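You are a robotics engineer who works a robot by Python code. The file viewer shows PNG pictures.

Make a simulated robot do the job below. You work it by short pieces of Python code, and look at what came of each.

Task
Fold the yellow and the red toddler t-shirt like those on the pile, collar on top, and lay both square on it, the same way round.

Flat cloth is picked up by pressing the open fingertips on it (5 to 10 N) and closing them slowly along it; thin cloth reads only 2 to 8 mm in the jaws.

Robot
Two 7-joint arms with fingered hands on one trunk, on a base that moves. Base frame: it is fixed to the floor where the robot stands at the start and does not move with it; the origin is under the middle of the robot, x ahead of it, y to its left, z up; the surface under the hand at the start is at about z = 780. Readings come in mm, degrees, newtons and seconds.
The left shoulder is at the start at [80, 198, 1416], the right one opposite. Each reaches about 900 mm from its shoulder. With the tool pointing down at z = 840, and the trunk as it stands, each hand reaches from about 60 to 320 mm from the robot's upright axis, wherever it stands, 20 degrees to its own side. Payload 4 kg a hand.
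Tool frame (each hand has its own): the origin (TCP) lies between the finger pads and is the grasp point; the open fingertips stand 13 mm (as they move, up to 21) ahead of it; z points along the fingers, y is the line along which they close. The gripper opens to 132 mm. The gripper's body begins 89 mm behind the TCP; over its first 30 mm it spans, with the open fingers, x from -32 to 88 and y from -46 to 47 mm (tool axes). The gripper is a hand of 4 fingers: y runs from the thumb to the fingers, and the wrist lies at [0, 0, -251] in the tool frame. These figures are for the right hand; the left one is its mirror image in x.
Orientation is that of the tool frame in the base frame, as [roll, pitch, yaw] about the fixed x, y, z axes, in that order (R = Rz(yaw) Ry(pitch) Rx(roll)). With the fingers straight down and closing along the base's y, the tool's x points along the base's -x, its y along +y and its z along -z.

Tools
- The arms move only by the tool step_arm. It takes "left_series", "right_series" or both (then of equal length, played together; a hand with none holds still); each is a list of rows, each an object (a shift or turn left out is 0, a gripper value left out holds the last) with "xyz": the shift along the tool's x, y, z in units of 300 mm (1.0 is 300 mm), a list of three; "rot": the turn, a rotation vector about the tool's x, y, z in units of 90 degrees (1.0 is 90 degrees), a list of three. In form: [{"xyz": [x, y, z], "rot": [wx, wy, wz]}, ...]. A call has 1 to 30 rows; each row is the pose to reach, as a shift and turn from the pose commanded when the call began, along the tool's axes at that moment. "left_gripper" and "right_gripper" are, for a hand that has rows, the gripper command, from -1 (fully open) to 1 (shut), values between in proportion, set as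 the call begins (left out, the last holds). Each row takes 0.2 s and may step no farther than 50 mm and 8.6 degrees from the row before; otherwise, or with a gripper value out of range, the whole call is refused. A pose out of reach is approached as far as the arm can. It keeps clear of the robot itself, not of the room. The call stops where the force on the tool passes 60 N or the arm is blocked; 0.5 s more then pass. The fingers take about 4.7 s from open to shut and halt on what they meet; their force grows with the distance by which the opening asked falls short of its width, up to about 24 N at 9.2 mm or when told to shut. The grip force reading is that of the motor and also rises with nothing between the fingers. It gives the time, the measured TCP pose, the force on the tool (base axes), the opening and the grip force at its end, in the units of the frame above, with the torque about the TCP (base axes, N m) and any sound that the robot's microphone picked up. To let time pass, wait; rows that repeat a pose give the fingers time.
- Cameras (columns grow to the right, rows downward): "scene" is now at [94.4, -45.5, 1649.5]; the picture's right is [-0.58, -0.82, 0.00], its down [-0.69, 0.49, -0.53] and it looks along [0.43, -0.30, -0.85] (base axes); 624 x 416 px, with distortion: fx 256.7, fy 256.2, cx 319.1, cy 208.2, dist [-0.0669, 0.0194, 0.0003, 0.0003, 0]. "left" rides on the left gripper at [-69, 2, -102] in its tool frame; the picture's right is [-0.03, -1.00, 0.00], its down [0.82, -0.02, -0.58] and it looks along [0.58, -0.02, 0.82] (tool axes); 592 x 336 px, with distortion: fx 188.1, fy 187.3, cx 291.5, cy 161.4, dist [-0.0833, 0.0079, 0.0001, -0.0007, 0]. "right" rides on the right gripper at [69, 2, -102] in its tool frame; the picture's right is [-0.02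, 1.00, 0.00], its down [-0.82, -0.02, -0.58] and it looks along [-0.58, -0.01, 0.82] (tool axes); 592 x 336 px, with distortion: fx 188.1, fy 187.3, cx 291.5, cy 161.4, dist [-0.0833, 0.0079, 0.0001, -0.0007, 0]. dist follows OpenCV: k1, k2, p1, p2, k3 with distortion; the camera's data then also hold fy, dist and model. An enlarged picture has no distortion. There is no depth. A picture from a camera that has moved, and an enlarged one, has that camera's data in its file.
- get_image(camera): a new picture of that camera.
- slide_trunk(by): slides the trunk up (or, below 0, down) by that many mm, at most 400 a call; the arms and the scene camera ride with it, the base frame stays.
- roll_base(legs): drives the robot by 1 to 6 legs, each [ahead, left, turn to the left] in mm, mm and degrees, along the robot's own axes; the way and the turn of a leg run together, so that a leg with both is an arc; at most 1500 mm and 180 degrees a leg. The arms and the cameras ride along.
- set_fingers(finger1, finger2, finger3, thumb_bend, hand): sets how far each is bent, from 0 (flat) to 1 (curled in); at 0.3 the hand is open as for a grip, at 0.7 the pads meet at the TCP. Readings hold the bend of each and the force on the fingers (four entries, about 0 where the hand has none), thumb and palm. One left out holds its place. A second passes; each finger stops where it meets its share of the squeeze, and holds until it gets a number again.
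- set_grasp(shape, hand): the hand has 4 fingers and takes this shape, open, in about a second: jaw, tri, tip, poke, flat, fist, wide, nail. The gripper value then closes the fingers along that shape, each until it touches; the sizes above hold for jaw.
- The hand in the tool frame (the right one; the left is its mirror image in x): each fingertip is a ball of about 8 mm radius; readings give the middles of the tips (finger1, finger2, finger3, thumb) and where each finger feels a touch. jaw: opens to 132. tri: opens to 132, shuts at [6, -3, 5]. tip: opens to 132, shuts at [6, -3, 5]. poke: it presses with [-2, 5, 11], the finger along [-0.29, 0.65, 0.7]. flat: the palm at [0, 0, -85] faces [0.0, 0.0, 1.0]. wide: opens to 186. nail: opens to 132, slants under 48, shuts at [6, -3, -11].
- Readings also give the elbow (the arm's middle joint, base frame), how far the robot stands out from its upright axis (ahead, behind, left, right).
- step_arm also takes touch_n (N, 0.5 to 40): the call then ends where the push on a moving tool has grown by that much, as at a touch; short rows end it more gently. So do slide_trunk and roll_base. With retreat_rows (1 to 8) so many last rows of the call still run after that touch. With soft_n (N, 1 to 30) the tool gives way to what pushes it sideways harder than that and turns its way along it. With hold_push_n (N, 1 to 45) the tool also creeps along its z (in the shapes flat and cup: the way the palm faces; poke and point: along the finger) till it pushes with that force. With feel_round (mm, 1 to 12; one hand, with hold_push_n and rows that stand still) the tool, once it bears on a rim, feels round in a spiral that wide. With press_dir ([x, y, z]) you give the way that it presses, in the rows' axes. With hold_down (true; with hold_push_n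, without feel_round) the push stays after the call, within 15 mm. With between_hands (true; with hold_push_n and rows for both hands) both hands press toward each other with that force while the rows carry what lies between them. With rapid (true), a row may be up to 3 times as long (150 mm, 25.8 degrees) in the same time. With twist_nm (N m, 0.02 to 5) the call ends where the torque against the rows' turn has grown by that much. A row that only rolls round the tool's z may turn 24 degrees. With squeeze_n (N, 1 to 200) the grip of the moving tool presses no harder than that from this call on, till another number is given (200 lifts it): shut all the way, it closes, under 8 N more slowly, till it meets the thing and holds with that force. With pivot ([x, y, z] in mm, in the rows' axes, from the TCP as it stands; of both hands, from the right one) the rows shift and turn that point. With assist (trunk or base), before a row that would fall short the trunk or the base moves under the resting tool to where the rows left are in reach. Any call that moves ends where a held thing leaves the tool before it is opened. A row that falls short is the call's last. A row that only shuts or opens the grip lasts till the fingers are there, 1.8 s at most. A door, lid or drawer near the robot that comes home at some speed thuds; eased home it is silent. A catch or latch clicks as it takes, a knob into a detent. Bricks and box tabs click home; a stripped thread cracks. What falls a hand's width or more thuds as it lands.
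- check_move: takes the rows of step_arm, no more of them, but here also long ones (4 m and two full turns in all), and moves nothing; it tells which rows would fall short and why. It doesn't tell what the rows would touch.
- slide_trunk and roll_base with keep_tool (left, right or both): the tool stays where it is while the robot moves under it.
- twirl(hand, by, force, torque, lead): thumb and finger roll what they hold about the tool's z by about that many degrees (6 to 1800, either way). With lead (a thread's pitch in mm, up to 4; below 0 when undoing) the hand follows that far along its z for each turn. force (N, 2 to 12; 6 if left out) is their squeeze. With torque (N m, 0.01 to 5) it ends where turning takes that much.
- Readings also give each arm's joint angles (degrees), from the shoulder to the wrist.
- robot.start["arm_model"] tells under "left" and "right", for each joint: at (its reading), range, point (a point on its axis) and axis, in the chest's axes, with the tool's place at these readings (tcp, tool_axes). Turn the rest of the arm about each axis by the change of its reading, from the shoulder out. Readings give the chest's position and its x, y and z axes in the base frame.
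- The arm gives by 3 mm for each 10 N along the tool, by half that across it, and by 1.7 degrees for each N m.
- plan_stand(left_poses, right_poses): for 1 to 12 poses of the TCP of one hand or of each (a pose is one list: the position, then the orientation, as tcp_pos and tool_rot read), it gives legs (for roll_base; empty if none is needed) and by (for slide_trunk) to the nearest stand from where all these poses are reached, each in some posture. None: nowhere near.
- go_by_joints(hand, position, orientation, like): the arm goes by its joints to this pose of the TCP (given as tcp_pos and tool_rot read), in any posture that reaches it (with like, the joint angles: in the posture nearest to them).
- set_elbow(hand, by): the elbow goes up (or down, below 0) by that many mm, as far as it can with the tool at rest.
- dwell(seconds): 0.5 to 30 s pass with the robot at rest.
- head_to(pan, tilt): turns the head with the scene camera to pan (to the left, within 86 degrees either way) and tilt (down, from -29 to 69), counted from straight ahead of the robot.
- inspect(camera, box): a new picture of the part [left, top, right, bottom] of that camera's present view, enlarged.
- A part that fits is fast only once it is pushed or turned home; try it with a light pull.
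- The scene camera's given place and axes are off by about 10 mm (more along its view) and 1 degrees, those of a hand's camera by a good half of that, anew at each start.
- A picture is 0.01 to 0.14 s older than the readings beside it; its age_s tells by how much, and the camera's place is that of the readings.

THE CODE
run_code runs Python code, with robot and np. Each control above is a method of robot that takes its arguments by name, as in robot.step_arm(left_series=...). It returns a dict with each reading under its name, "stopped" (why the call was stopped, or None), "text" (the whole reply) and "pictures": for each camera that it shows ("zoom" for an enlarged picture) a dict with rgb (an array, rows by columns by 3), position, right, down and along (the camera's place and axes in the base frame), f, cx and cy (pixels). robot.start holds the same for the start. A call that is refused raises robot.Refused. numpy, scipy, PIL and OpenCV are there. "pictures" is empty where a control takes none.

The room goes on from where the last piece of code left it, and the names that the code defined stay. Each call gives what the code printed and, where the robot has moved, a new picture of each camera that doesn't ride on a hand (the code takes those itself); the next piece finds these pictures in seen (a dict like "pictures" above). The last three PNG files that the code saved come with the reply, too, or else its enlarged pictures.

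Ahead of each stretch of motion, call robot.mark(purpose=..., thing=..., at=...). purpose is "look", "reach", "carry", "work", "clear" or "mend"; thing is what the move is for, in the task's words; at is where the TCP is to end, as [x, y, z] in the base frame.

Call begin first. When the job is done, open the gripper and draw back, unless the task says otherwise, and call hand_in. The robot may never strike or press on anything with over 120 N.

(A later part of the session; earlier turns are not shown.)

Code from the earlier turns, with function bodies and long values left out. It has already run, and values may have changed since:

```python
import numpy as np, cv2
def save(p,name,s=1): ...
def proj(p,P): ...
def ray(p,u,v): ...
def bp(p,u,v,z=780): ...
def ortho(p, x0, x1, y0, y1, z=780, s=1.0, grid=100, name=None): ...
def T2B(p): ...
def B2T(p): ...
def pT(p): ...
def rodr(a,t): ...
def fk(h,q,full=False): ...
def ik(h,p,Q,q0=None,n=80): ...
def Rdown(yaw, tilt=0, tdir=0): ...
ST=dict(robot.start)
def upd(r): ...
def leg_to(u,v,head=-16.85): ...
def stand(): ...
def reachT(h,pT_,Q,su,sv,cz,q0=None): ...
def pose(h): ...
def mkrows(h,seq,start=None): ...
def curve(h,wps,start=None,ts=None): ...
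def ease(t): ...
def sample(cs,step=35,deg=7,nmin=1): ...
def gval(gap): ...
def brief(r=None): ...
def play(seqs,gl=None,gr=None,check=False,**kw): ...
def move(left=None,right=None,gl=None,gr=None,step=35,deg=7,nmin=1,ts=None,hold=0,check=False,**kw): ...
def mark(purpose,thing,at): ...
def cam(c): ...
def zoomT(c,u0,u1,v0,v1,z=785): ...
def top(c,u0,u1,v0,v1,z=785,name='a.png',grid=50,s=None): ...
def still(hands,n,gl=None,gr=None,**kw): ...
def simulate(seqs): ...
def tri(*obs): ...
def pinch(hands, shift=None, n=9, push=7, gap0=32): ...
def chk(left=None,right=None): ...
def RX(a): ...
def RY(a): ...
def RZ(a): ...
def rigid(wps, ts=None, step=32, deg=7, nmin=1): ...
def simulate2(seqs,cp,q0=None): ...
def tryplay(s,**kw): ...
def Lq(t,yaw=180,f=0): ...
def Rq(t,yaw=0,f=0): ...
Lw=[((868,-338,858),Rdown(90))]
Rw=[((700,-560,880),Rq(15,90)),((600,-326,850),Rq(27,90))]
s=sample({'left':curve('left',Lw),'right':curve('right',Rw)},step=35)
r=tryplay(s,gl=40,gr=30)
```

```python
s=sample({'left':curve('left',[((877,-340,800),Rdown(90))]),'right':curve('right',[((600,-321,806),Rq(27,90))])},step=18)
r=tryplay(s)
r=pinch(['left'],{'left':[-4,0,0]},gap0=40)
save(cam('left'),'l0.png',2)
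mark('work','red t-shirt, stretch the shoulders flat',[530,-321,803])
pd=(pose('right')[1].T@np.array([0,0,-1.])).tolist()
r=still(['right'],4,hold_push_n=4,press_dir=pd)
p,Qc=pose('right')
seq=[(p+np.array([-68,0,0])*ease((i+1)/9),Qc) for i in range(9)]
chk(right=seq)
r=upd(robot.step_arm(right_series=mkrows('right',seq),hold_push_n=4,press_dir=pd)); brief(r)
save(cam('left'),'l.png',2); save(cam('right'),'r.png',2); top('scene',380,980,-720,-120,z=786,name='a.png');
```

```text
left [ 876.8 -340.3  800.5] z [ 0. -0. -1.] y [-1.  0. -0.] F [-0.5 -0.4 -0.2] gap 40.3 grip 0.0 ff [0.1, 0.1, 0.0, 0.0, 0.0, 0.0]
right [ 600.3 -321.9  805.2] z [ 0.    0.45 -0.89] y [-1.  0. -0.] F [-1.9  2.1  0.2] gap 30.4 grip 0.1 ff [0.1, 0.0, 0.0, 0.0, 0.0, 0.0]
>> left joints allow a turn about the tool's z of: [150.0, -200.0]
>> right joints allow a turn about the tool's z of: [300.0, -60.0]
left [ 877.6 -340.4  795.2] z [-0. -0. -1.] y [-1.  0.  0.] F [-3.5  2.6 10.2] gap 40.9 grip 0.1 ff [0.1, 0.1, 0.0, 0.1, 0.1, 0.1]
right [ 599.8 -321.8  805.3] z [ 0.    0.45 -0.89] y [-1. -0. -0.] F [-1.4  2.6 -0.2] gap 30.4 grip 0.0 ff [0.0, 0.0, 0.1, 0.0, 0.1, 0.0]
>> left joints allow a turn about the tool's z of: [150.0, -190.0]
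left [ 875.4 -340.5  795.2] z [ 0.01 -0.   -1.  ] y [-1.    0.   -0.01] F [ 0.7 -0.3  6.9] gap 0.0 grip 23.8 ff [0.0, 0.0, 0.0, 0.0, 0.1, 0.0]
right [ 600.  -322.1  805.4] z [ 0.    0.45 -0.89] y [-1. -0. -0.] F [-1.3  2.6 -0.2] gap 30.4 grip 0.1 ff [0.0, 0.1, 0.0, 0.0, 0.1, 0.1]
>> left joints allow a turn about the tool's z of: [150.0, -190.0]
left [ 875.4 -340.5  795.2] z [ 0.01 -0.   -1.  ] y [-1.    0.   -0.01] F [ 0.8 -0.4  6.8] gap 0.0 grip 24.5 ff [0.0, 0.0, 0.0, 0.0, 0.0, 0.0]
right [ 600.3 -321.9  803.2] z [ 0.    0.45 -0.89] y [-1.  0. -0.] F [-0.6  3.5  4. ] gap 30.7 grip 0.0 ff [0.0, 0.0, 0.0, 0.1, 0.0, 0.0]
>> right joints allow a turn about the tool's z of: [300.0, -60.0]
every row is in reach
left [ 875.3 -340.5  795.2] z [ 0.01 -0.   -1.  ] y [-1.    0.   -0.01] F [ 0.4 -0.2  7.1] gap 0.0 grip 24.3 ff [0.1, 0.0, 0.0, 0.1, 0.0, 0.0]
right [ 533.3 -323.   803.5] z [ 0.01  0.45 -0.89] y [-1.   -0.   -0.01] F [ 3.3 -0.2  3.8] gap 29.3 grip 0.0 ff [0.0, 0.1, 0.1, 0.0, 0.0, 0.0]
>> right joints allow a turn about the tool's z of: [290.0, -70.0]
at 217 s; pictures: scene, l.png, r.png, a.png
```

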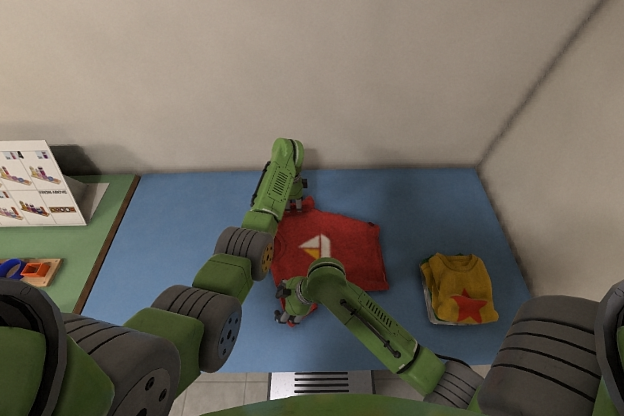

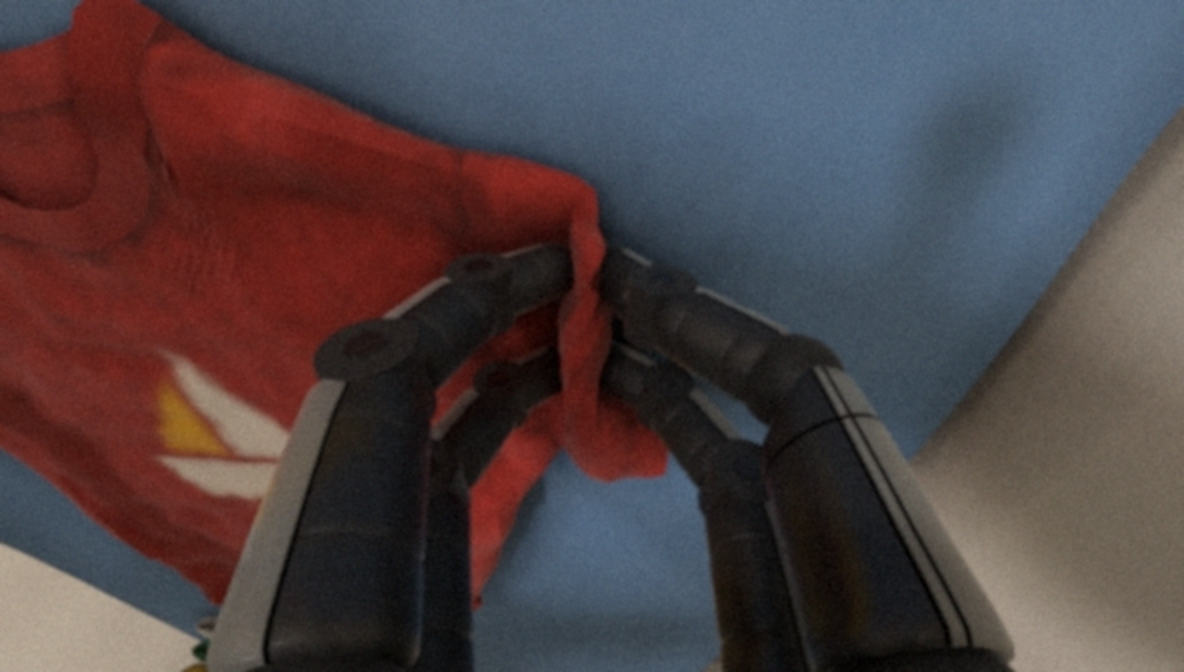

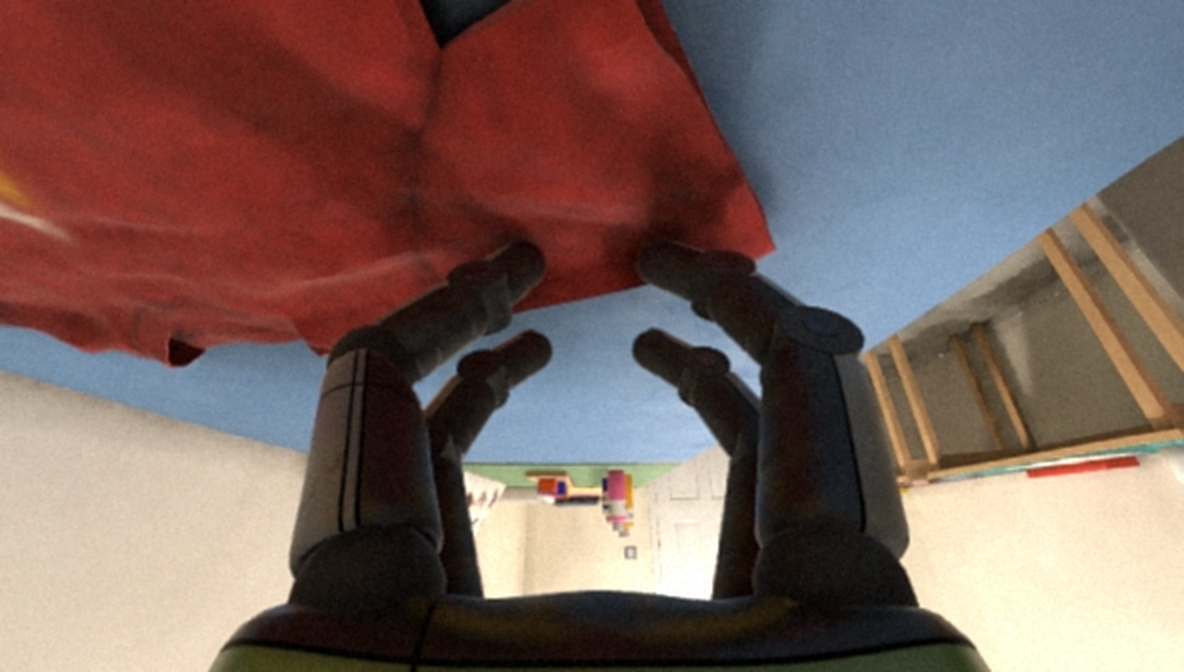

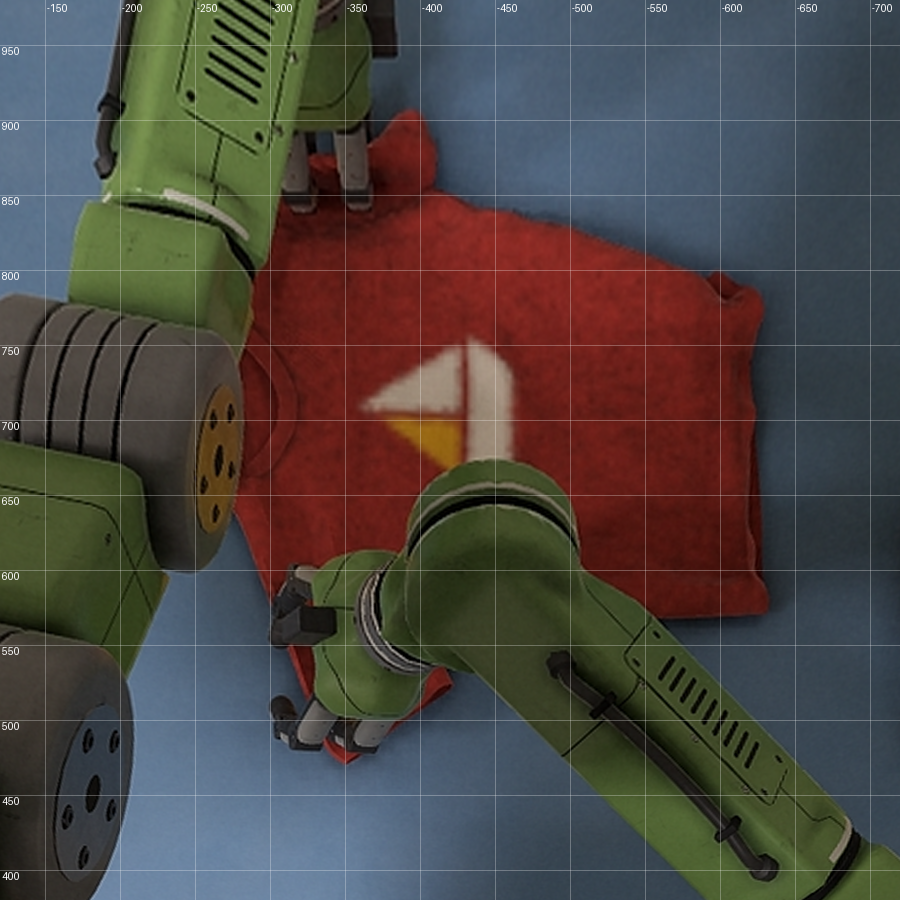

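```python
mark('reach','red t-shirt, far hem corner',[790,-590,845])
Rw=[((535,-335,845),Rq(27,90)),((660,-500,870),Rq(12,88)),((795,-590,848),Rq(0,82))]
s=sample({'right':curve('right',Rw,ts=[0.12,0.56,1])},step=35)
r=tryplay(s,gr=36)
Zs=top('scene',440,940,-680,-220,z=786,name='a.png'); top('right',720,880,-660,-480,z=788,name='r.png',grid=20); save(robot.inspect(camera='right',box=[225,60,375,240])['pictures']['zoom'],'r2.png',2.4)
```

```text
left [ 875.4 -340.5  795.2] z [ 0.01 -0.   -1.  ] y [-1.    0.   -0.01] F [0.2 0.1 7.5] gap 0.0 grip 24.2 ff [0.0, 0.0, 0.0, 0.0, 0.1, 0.0]
right [ 794.1 -590.2  844.2] z [-0.  0. -1.] y [-0.99  0.14  0.01] F [-1.7  2.3 -0.1] gap 36.0 grip 0.0 ff [0.1, 0.0, 0.0, 0.0, 0.0, 0.1]
>> right joints allow a turn about the tool's z of: [300.0, -60.0]
at 222 s; pictures: scene, a.png, r.png, r2.png
```

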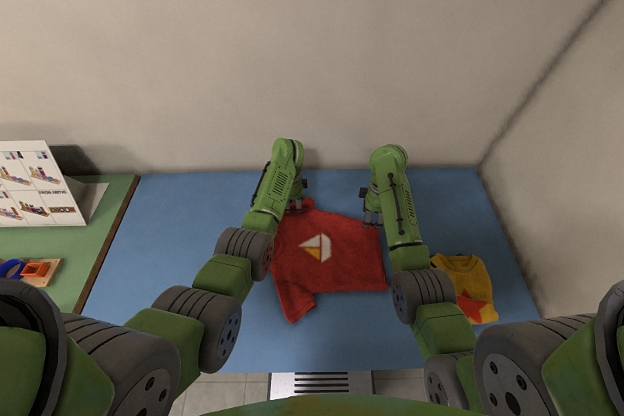

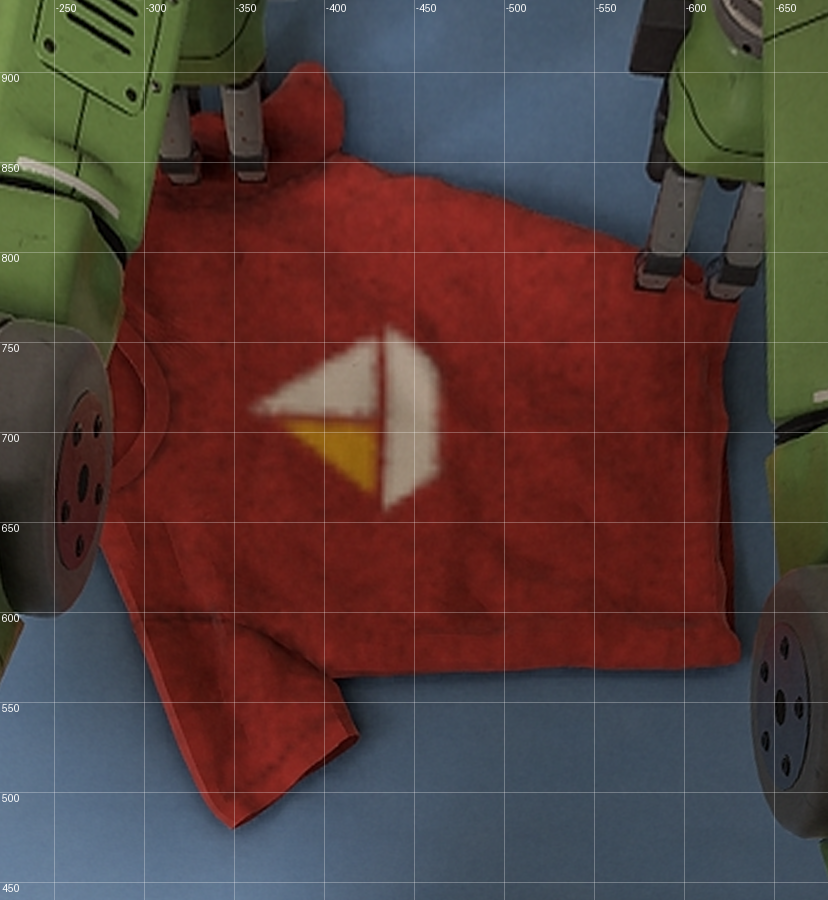

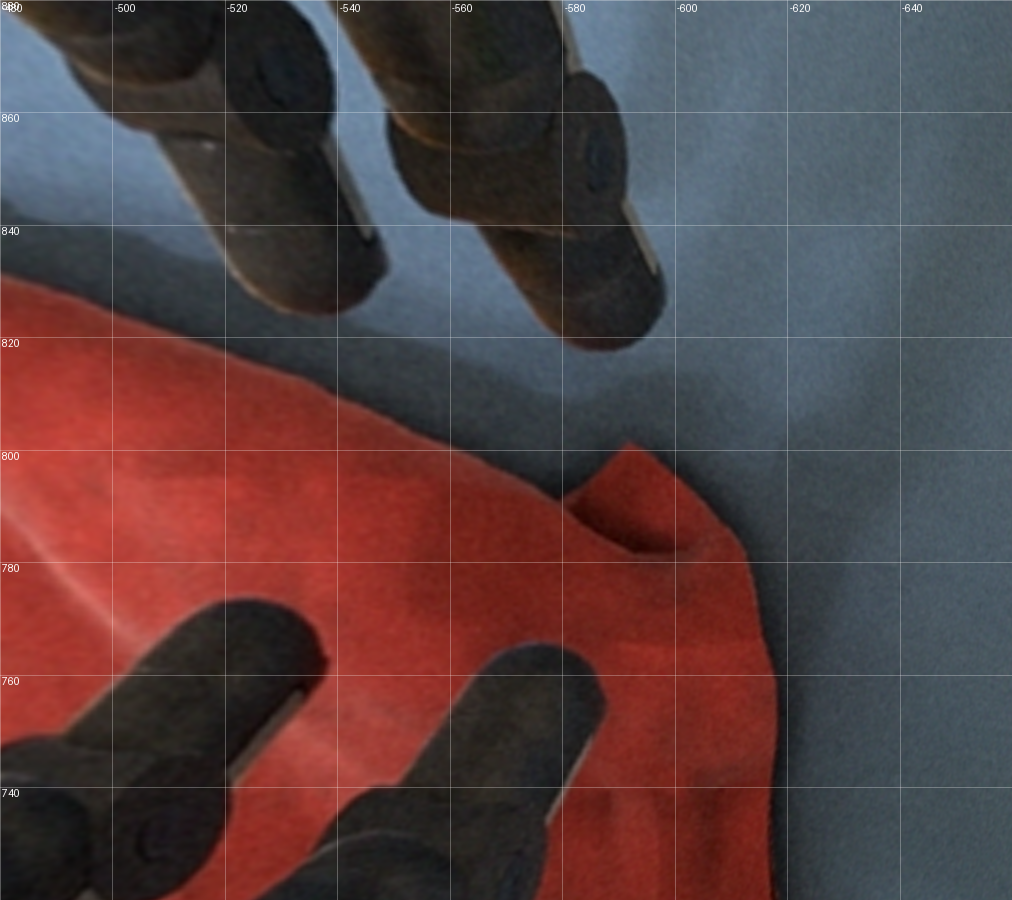

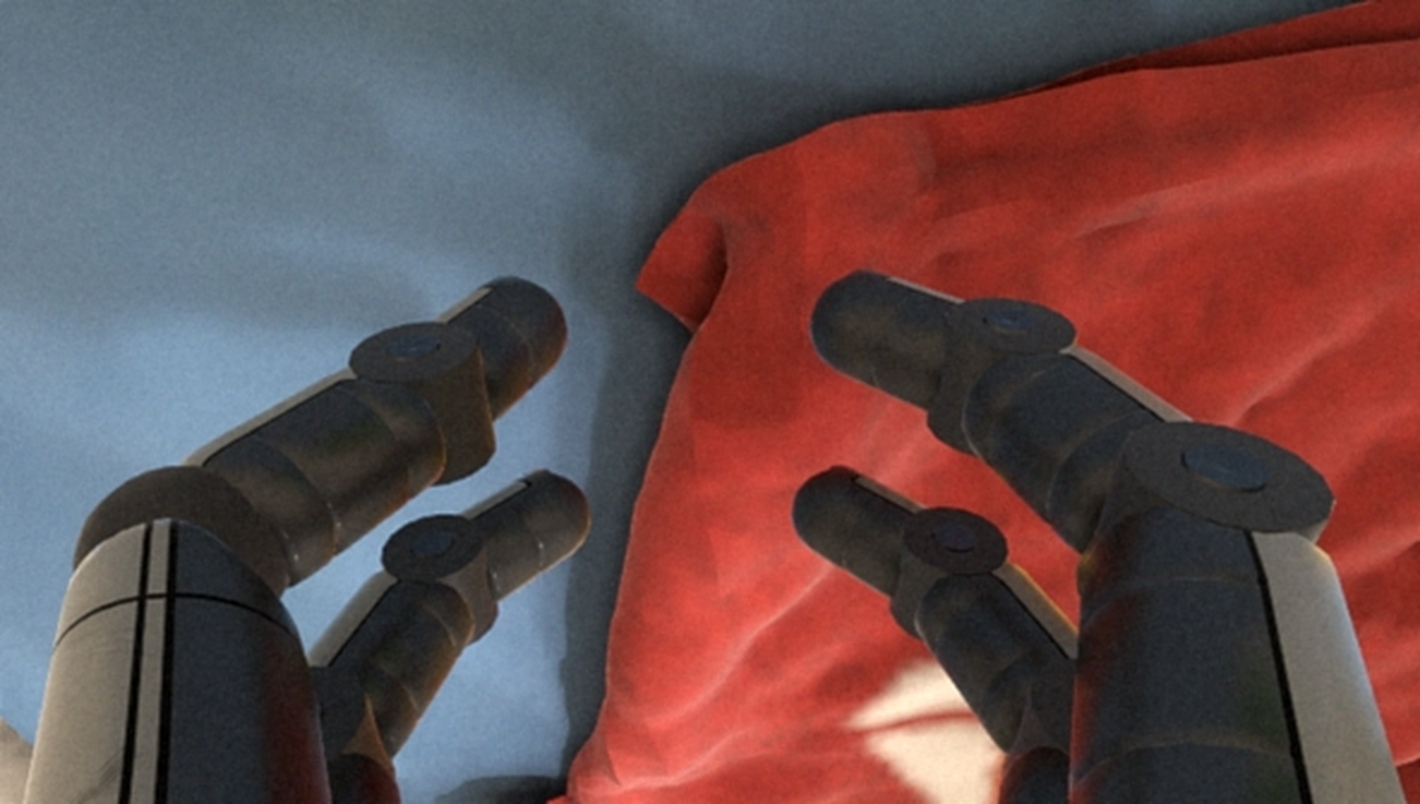

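```python
r=move(right=[((787,-576,800),Rdown(84))],step=16,gr=28)
save(cam('right'),'r0.png',2)
r=pinch(['right'],{'right':[-6,0,0]},gap0=28)
save(cam('right'),'r.png',2); save(robot.inspect(camera='right',box=[225,80,375,200])['pictures']['zoom'],'r2.png',2)
```

```text
left [ 875.4 -340.5  795.2] z [ 0.01 -0.   -1.  ] y [-1.    0.   -0.01] F [ 0.5 -0.2  7.3] gap 0.0 grip 24.3 ff [0.0, 0.0, 0.0, 0.0, 0.0, 0.1]
right [ 786.8 -575.8  800.7] z [ 0. -0. -1.] y [-0.99  0.11 -0.  ] F [0.4 2.  1.4] gap 27.8 grip 0.1 ff [0.0, 0.1, 0.0, 0.1, 0.0, 0.0]
>> right joints allow a turn about the tool's z of: [310.0, -50.0]
left [ 875.3 -340.4  795.2] z [ 0.01 -0.   -1.  ] y [-1.    0.   -0.01] F [ 0.9 -0.5  6.8] gap 0.0 grip 23.9 ff [0.0, 0.0, 0.0, 0.0, 0.0, 0.0]
right [ 786.8 -575.9  797.5] z [ 0.  0. -1.] y [-0.99  0.11 -0.  ] F [0.5 0.6 5.1] gap 28.1 grip 0.1 ff [0.0, 0.0, 0.1, 0.1, 0.0, 0.0]
>> right joints allow a turn about the tool's z of: [310.0, -50.0]
left [ 875.2 -340.5  795.2] z [ 0.01 -0.   -1.  ] y [-1.    0.   -0.01] F [-0.2  0.1  7.2] gap 0.0 grip 24.7 ff [0.0, 0.0, 0.0, 0.1, 0.1, 0.0]
right [ 781.4 -575.7  797.3] z [ 0. -0. -1.] y [-0.99  0.11 -0.  ] F [-0.7  2.1  7. ] gap 0.0 grip 24.1 ff [0.1, 0.0, 0.1, 0.0, 0.0, 0.0]
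>> right joints allow a turn about the tool's z of: [310.0, -50.0]
at 227 s; pictures: scene, r0.png, r.png, r2.png
```

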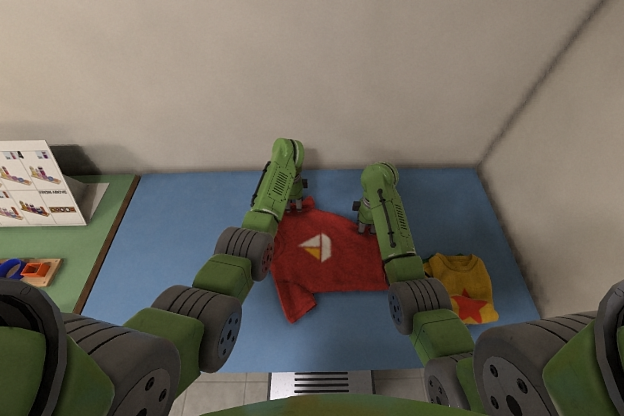

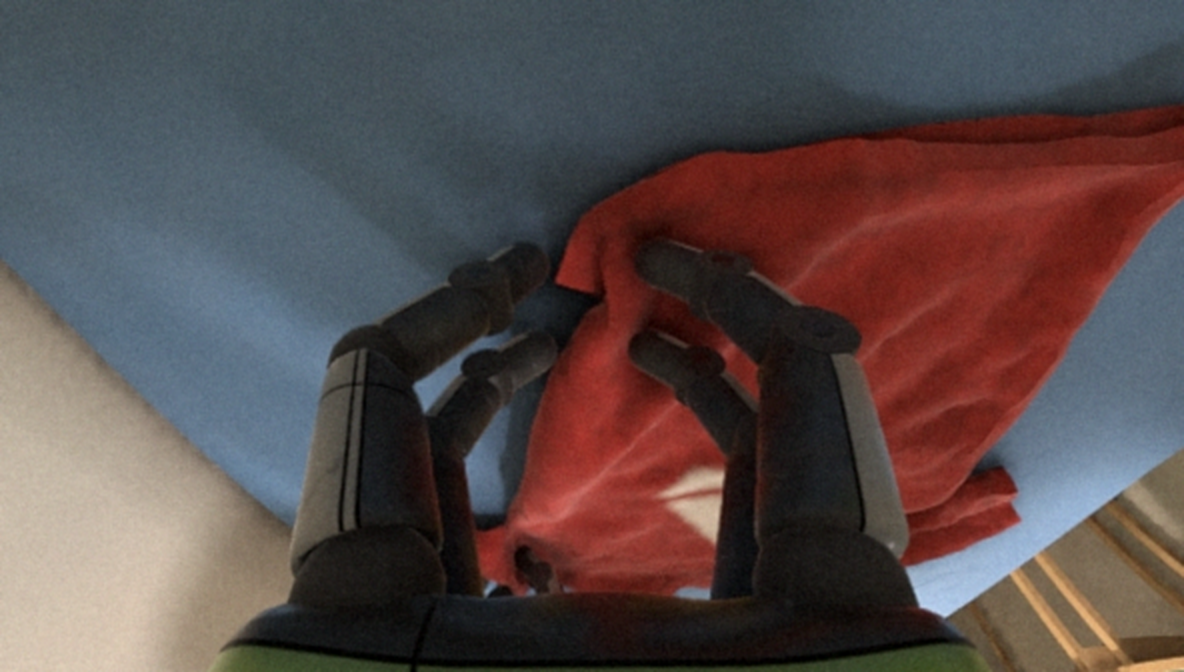

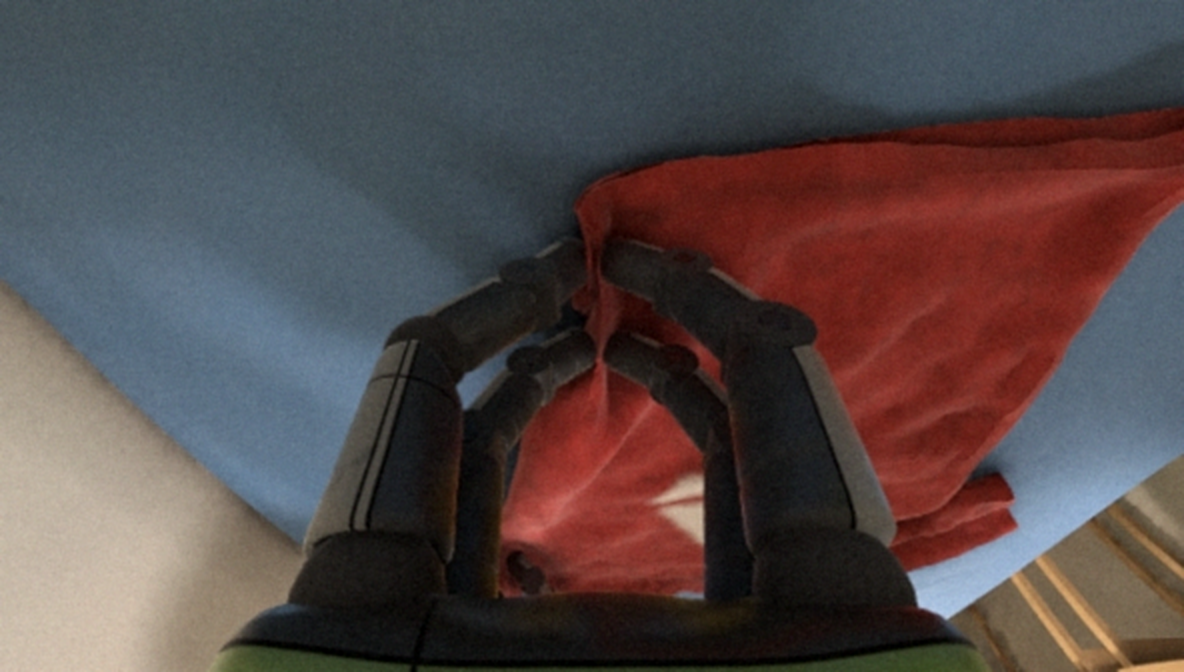

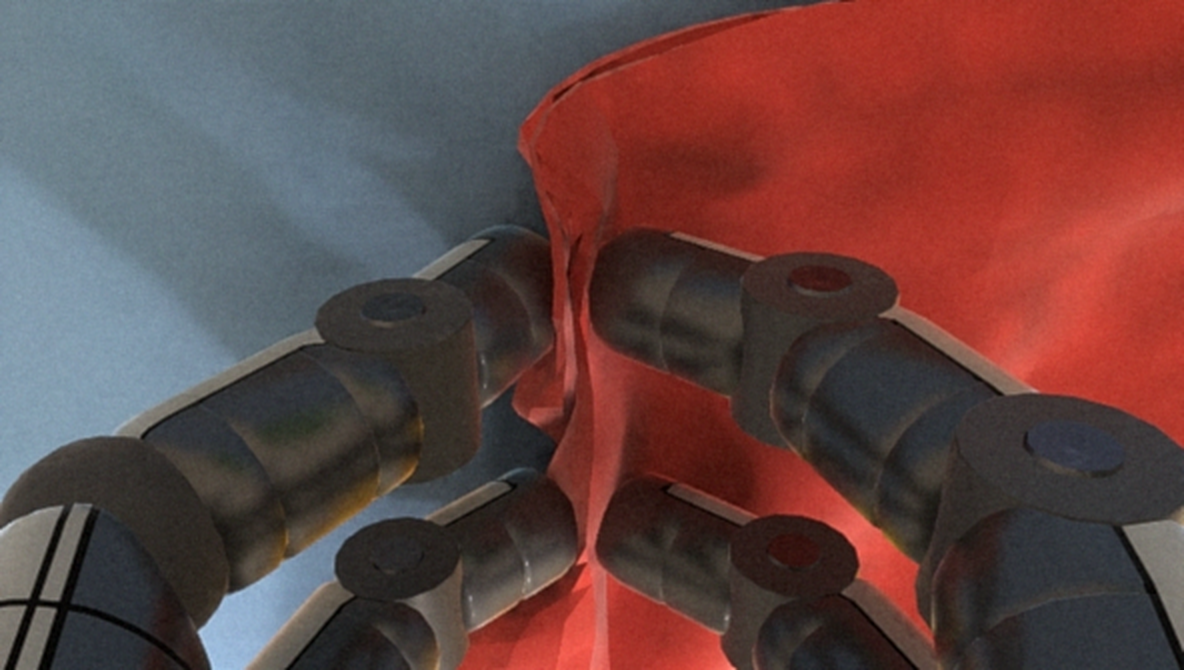

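```python
mark('work','red t-shirt, turn it face down',[915,-336,1215])
Lw=[((870,-339,895),Rdown(90,5)),((884,-338,1050),Rdown(90,28)),((918,-336,1215),Rdown(90,48))]
Rw=[((800,-574,845),Rdown(86,5)),((868,-572,968),Rdown(89,28)),((918,-571,1130),Rdown(90,48))]
ts=[0.27,0.62,1.0]
s=sample({'left':curve('left',Lw,ts=ts),'right':curve('right',Rw,ts=ts)},step=30)
print([round(np.linalg.norm(a[0]-b[0])) for a,b in zip(s['left'],s['right'])], np.linalg.norm(pose('left')[0]-pose('right')[0]))
simulate(s); r=tryplay(s)
save(cam('left'),'l.png',2); save(cam('right'),'r.png',2)
Zs=robot.inspect(camera='scene',box=[220,30,440,240])['pictures']['zoom']; save(Zs,'z.png',2)
```

```text
[253, 252, 251, 251, 250, 250, 250, 250, 249, 248, 248, 249, 249, 250, 250, 250, 250, 250, 250, 250] 253.182207115745
left worst 0.5 min [-16.   5.  23.  44. 122. 112. -38.] max [-12.  26.  62.  74. 143. 133. -24.]
right worst 0.5 min [  -8.   -9.   47.   57.   31. -125. -138.] max [  -6.   -1.   60.   81.   43. -113. -126.]
left [ 917.7 -336.  1209.1] z [ 0.74  0.   -0.67] y [-0.67 -0.   -0.74] F [-2.  -0.3 -4.4] gap 0.0 grip 23.8 ff [0.1, 0.1, 0.1, 0.1, 0.0, 0.0]
right [ 918.  -571.3 1126.3] z [ 0.74 -0.   -0.67] y [-0.67  0.   -0.74] F [-1.4  4.2  0. ] gap 0.0 grip 23.8 ff [0.0, 0.0, 0.0, 0.0, 0.1, 0.1]
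>> left joints allow a turn about the tool's z of: [140.0, -230.0]
>> right joints allow a turn about the tool's z of: [310.0, -30.0]
at 232 s; pictures: scene, l.png, r.png, z.png
```

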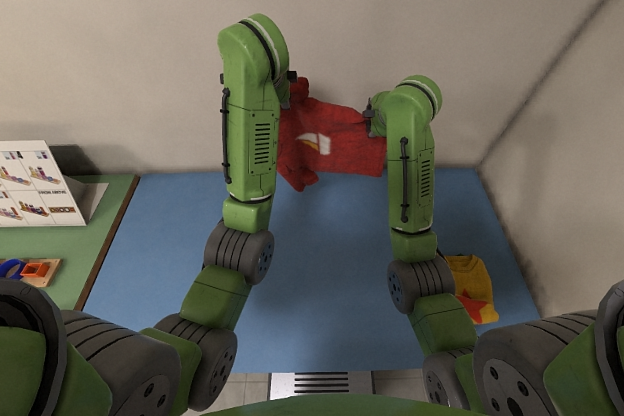

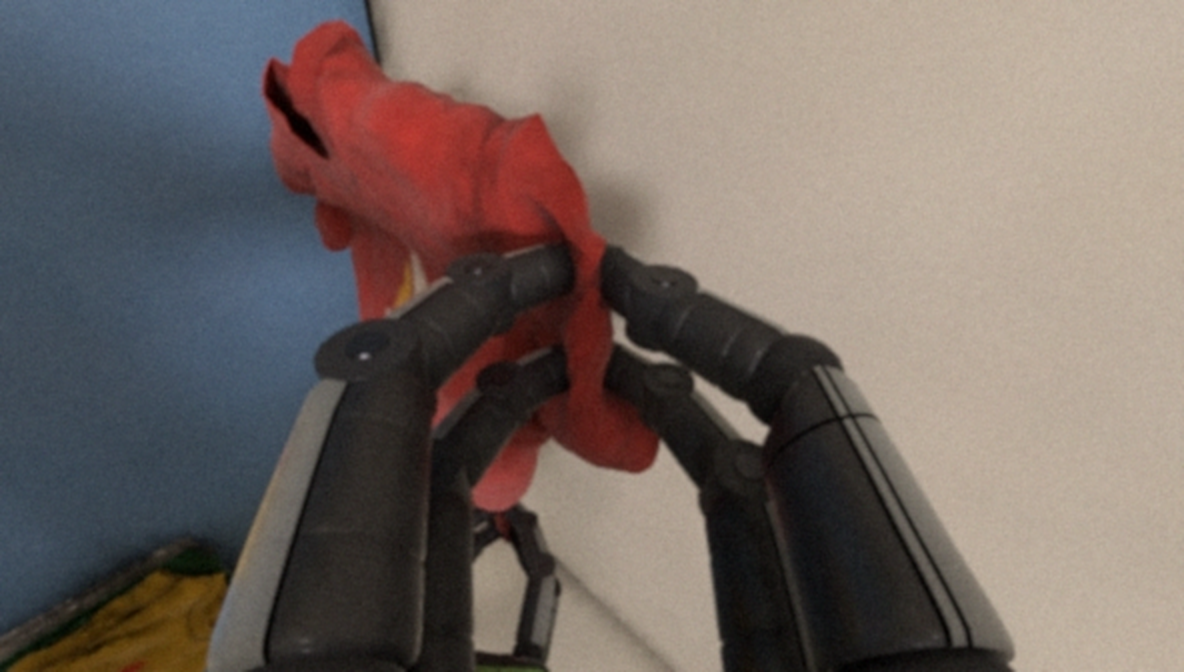

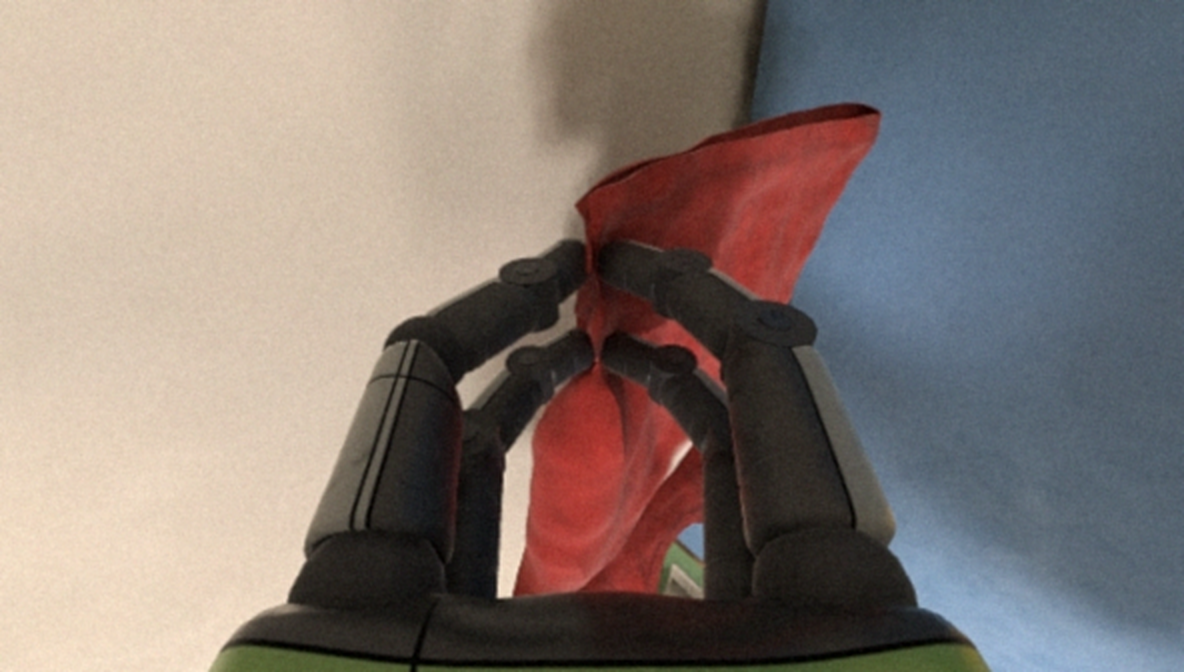

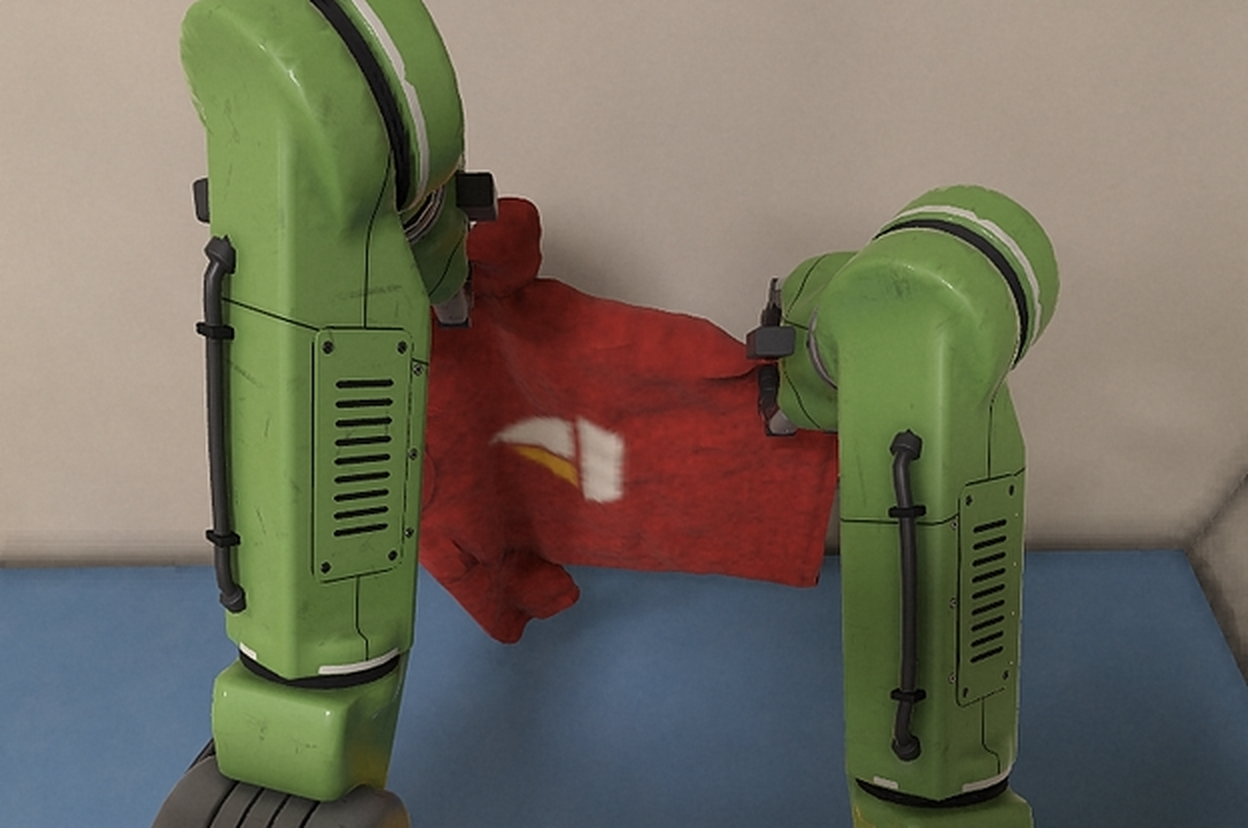

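```python
L=cam('left'); R=cam('right')
print('tip',tri((Zs,254,321),(L,149,96)))
print('tip2',tri((Zs,289,299),(L,167,124)))
print('hem low',tri((Zs,408,292),(R,439,56)))
```

```text
tip (array([ 918.6, -367.2,  803.6]), [8.4, 8.4])
tip2 (array([ 929.1, -426.2,  849. ]), [0.3, 0.3])
hem low (array([ 900.3, -623.2,  905.5]), [2.9, 2.9])
at 232 s; pictures: none, as the robot has not moved
```

```python
mark('work','red t-shirt, lay it face down',[495,-336,850])
Lw=[((902,-336,1165),Rdown(90,46)),((785,-336,1100),Rdown(90,37)),((622,-336,966),Rdown(90,18)),((495,-336,852),Rdown(90,0))]
Rw=[((904,-571,1081),Rdown(90,46)),((797,-571,1017),Rdown(90,37)),((660,-571,892),Rdown(90,18)),((562,-571,812),Rdown(90,0))]
ts=[0.1,0.34,0.7,1.0]
s=sample({'left':curve('left',Lw,ts=ts),'right':curve('right',Rw,ts=ts)},step=28)
print([round(np.linalg.norm(a[0]-b[0])) for a,b in zip(s['left'],s['right'])])
simulate(s); r=tryplay(s)
if r:
    top('scene',380,980,-720,-120,z=784,name='a.png')
    save(cam('left'),'l.png',2); save(cam('right'),'r.png',2)
```

```text
[249, 250, 250, 250, 250, 250, 250, 250, 250, 250, 250, 250, 250, 250, 250, 250, 250, 249, 249, 248, 248, 248, 248, 248, 248, 248, 248]
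left worst 0.5 min [-37. -50.  40.  76. 109. 126. -42.] max [-16.  11.  72. 120. 123. 148. -19.]
right worst 0.5 min [ -14.  -53.   56.   81.   29. -125. -140.] max [  -8.   -3.   62.  104.   44. -108. -122.]
left [ 496.3 -335.7  851.2] z [ 0.   -0.01 -1.  ] y [-1.  0. -0.] F [-0.9 -0.1 -2.3] gap 0.0 grip 24.3 ff [0.0, 0.0, 0.0, 0.0, 0.0, 0.1]
right [ 562.  -570.7  812.6] z [ 0. -0. -1.] y [-1.  0. -0.] F [0.3 1.4 0.4] gap 0.0 grip 25.0 ff [0.0, 0.0, 0.1, 0.0, 0.0, 0.1]
>> left joints allow a turn about the tool's z of: [160.0, -210.0]
>> right joints allow a turn about the tool's z of: [300.0, -60.0]
at 240 s; pictures: scene, a.png, l.png, r.png
```

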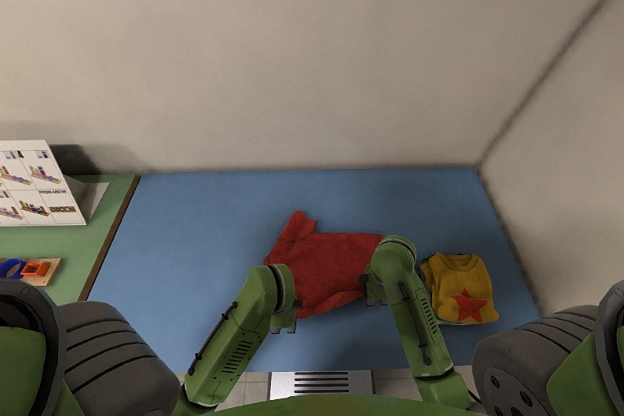

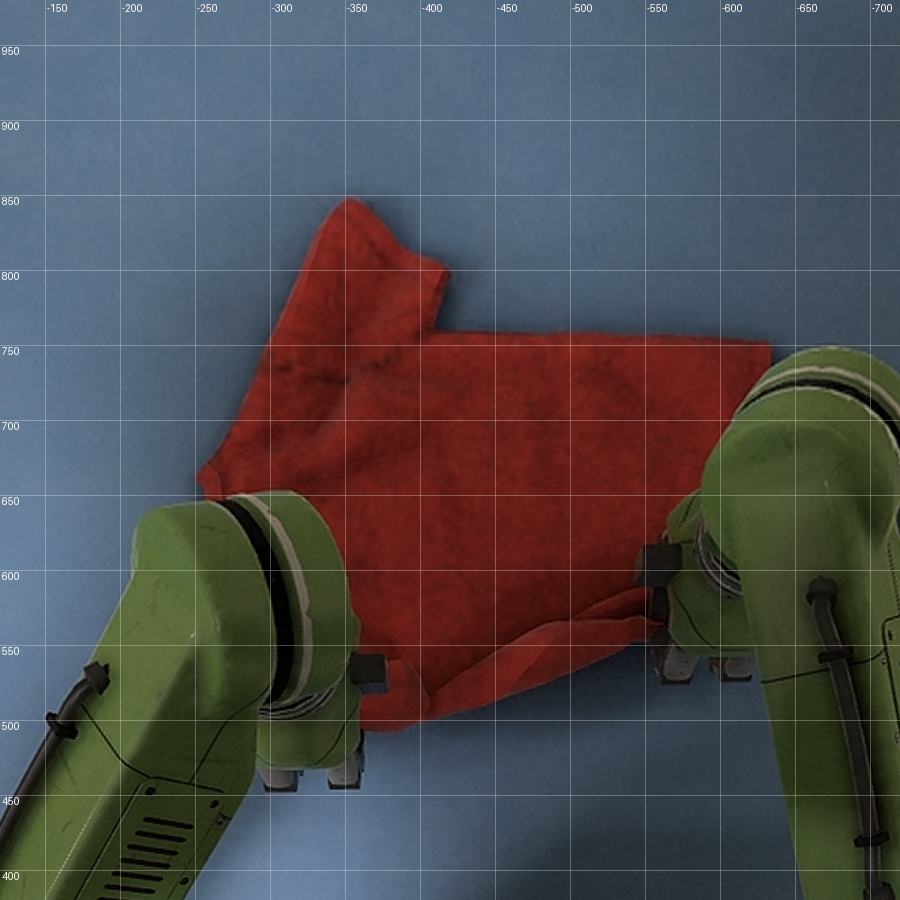

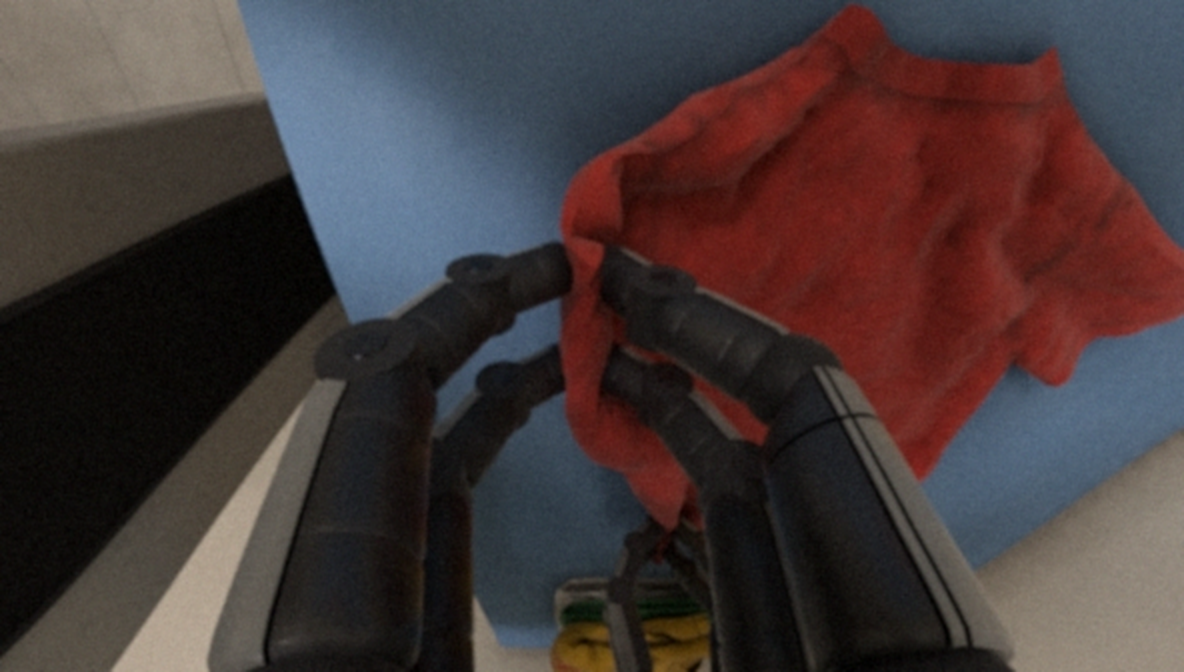

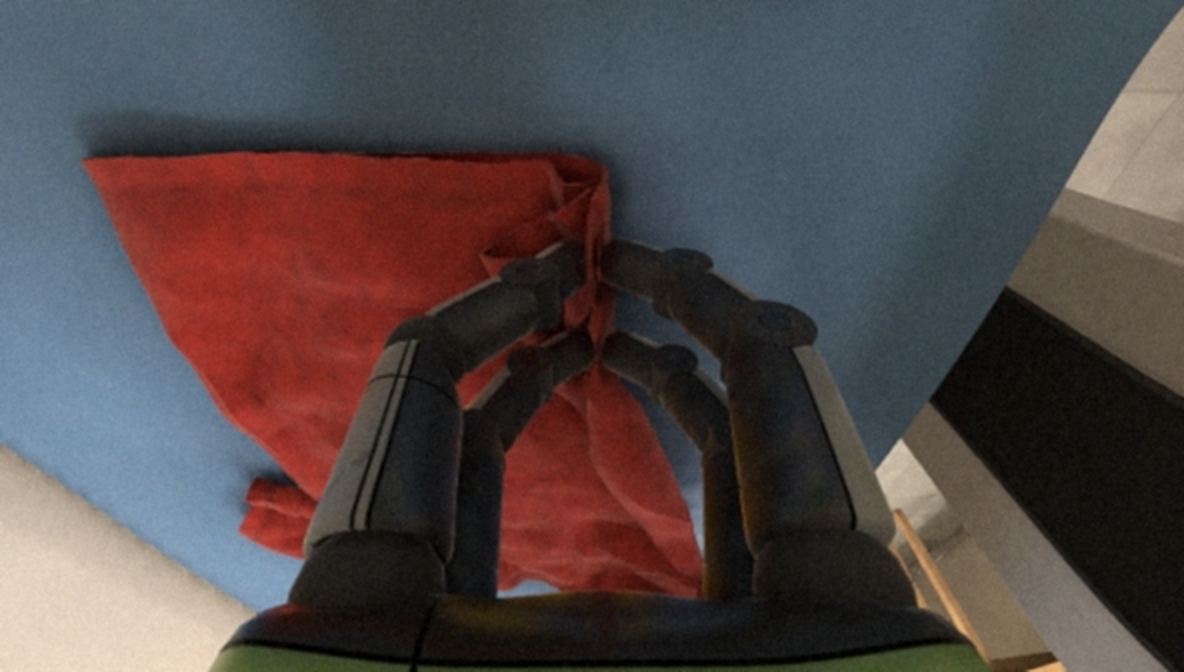

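```python
L=cam('left'); print('collar tips',bp(pT(L),427,3,790).round(),bp(pT(L),528,24,787).round())
mark('work','red t-shirt, fold near side',[610,-338,812])
Lw=[((535,-337,862),None),((585,-338,850),None),((608,-338,825),None),((610,-338,812),None)]
Rw=[((558,-571,812),Rdown(90,3,180)),((553,-571,811),Rdown(90,8,180)),((549,-571,807),Rdown(90,13,180)),((547,-571,803),Rdown(90,16,180))]
s=sample({'left':curve('left',Lw,ts=[0.3,0.65,0.88,1]),'right':curve('right',Rw,ts=[0.3,0.65,0.88,1])},step=18)
r=tryplay(s)
if r:
    top('scene',440,900,-700,-200,z=786,name='a.png')
    save(cam('left'),'l.png',2); save(cam('right'),'r.png',2)
```

```text
collar tips [ 590. -241.  790.] [ 685. -242.  787.]
left [ 609.4 -338.3  812.2] z [ 0.   -0.01 -1.  ] y [-1. -0. -0.] F [ 0.1  1.1 -0.9] gap 0.0 grip 24.9 ff [0.0, 0.1, 0.0, 0.0, 0.1, 0.0]
right [ 546.2 -571.5  802.7] z [-0.28  0.   -0.96] y [-0.96 -0.    0.28] F [ 1.4 -0.6  1.8] gap 0.0 grip 23.9 ff [0.0, 0.0, 0.0, 0.0, 0.0, 0.0]
>> left joints allow a turn about the tool's z of: [150.0, -210.0]
>> right joints allow a turn about the tool's z of: [290.0, -70.0]
at 244 s; pictures: scene, a.png, l.png, r.png
```

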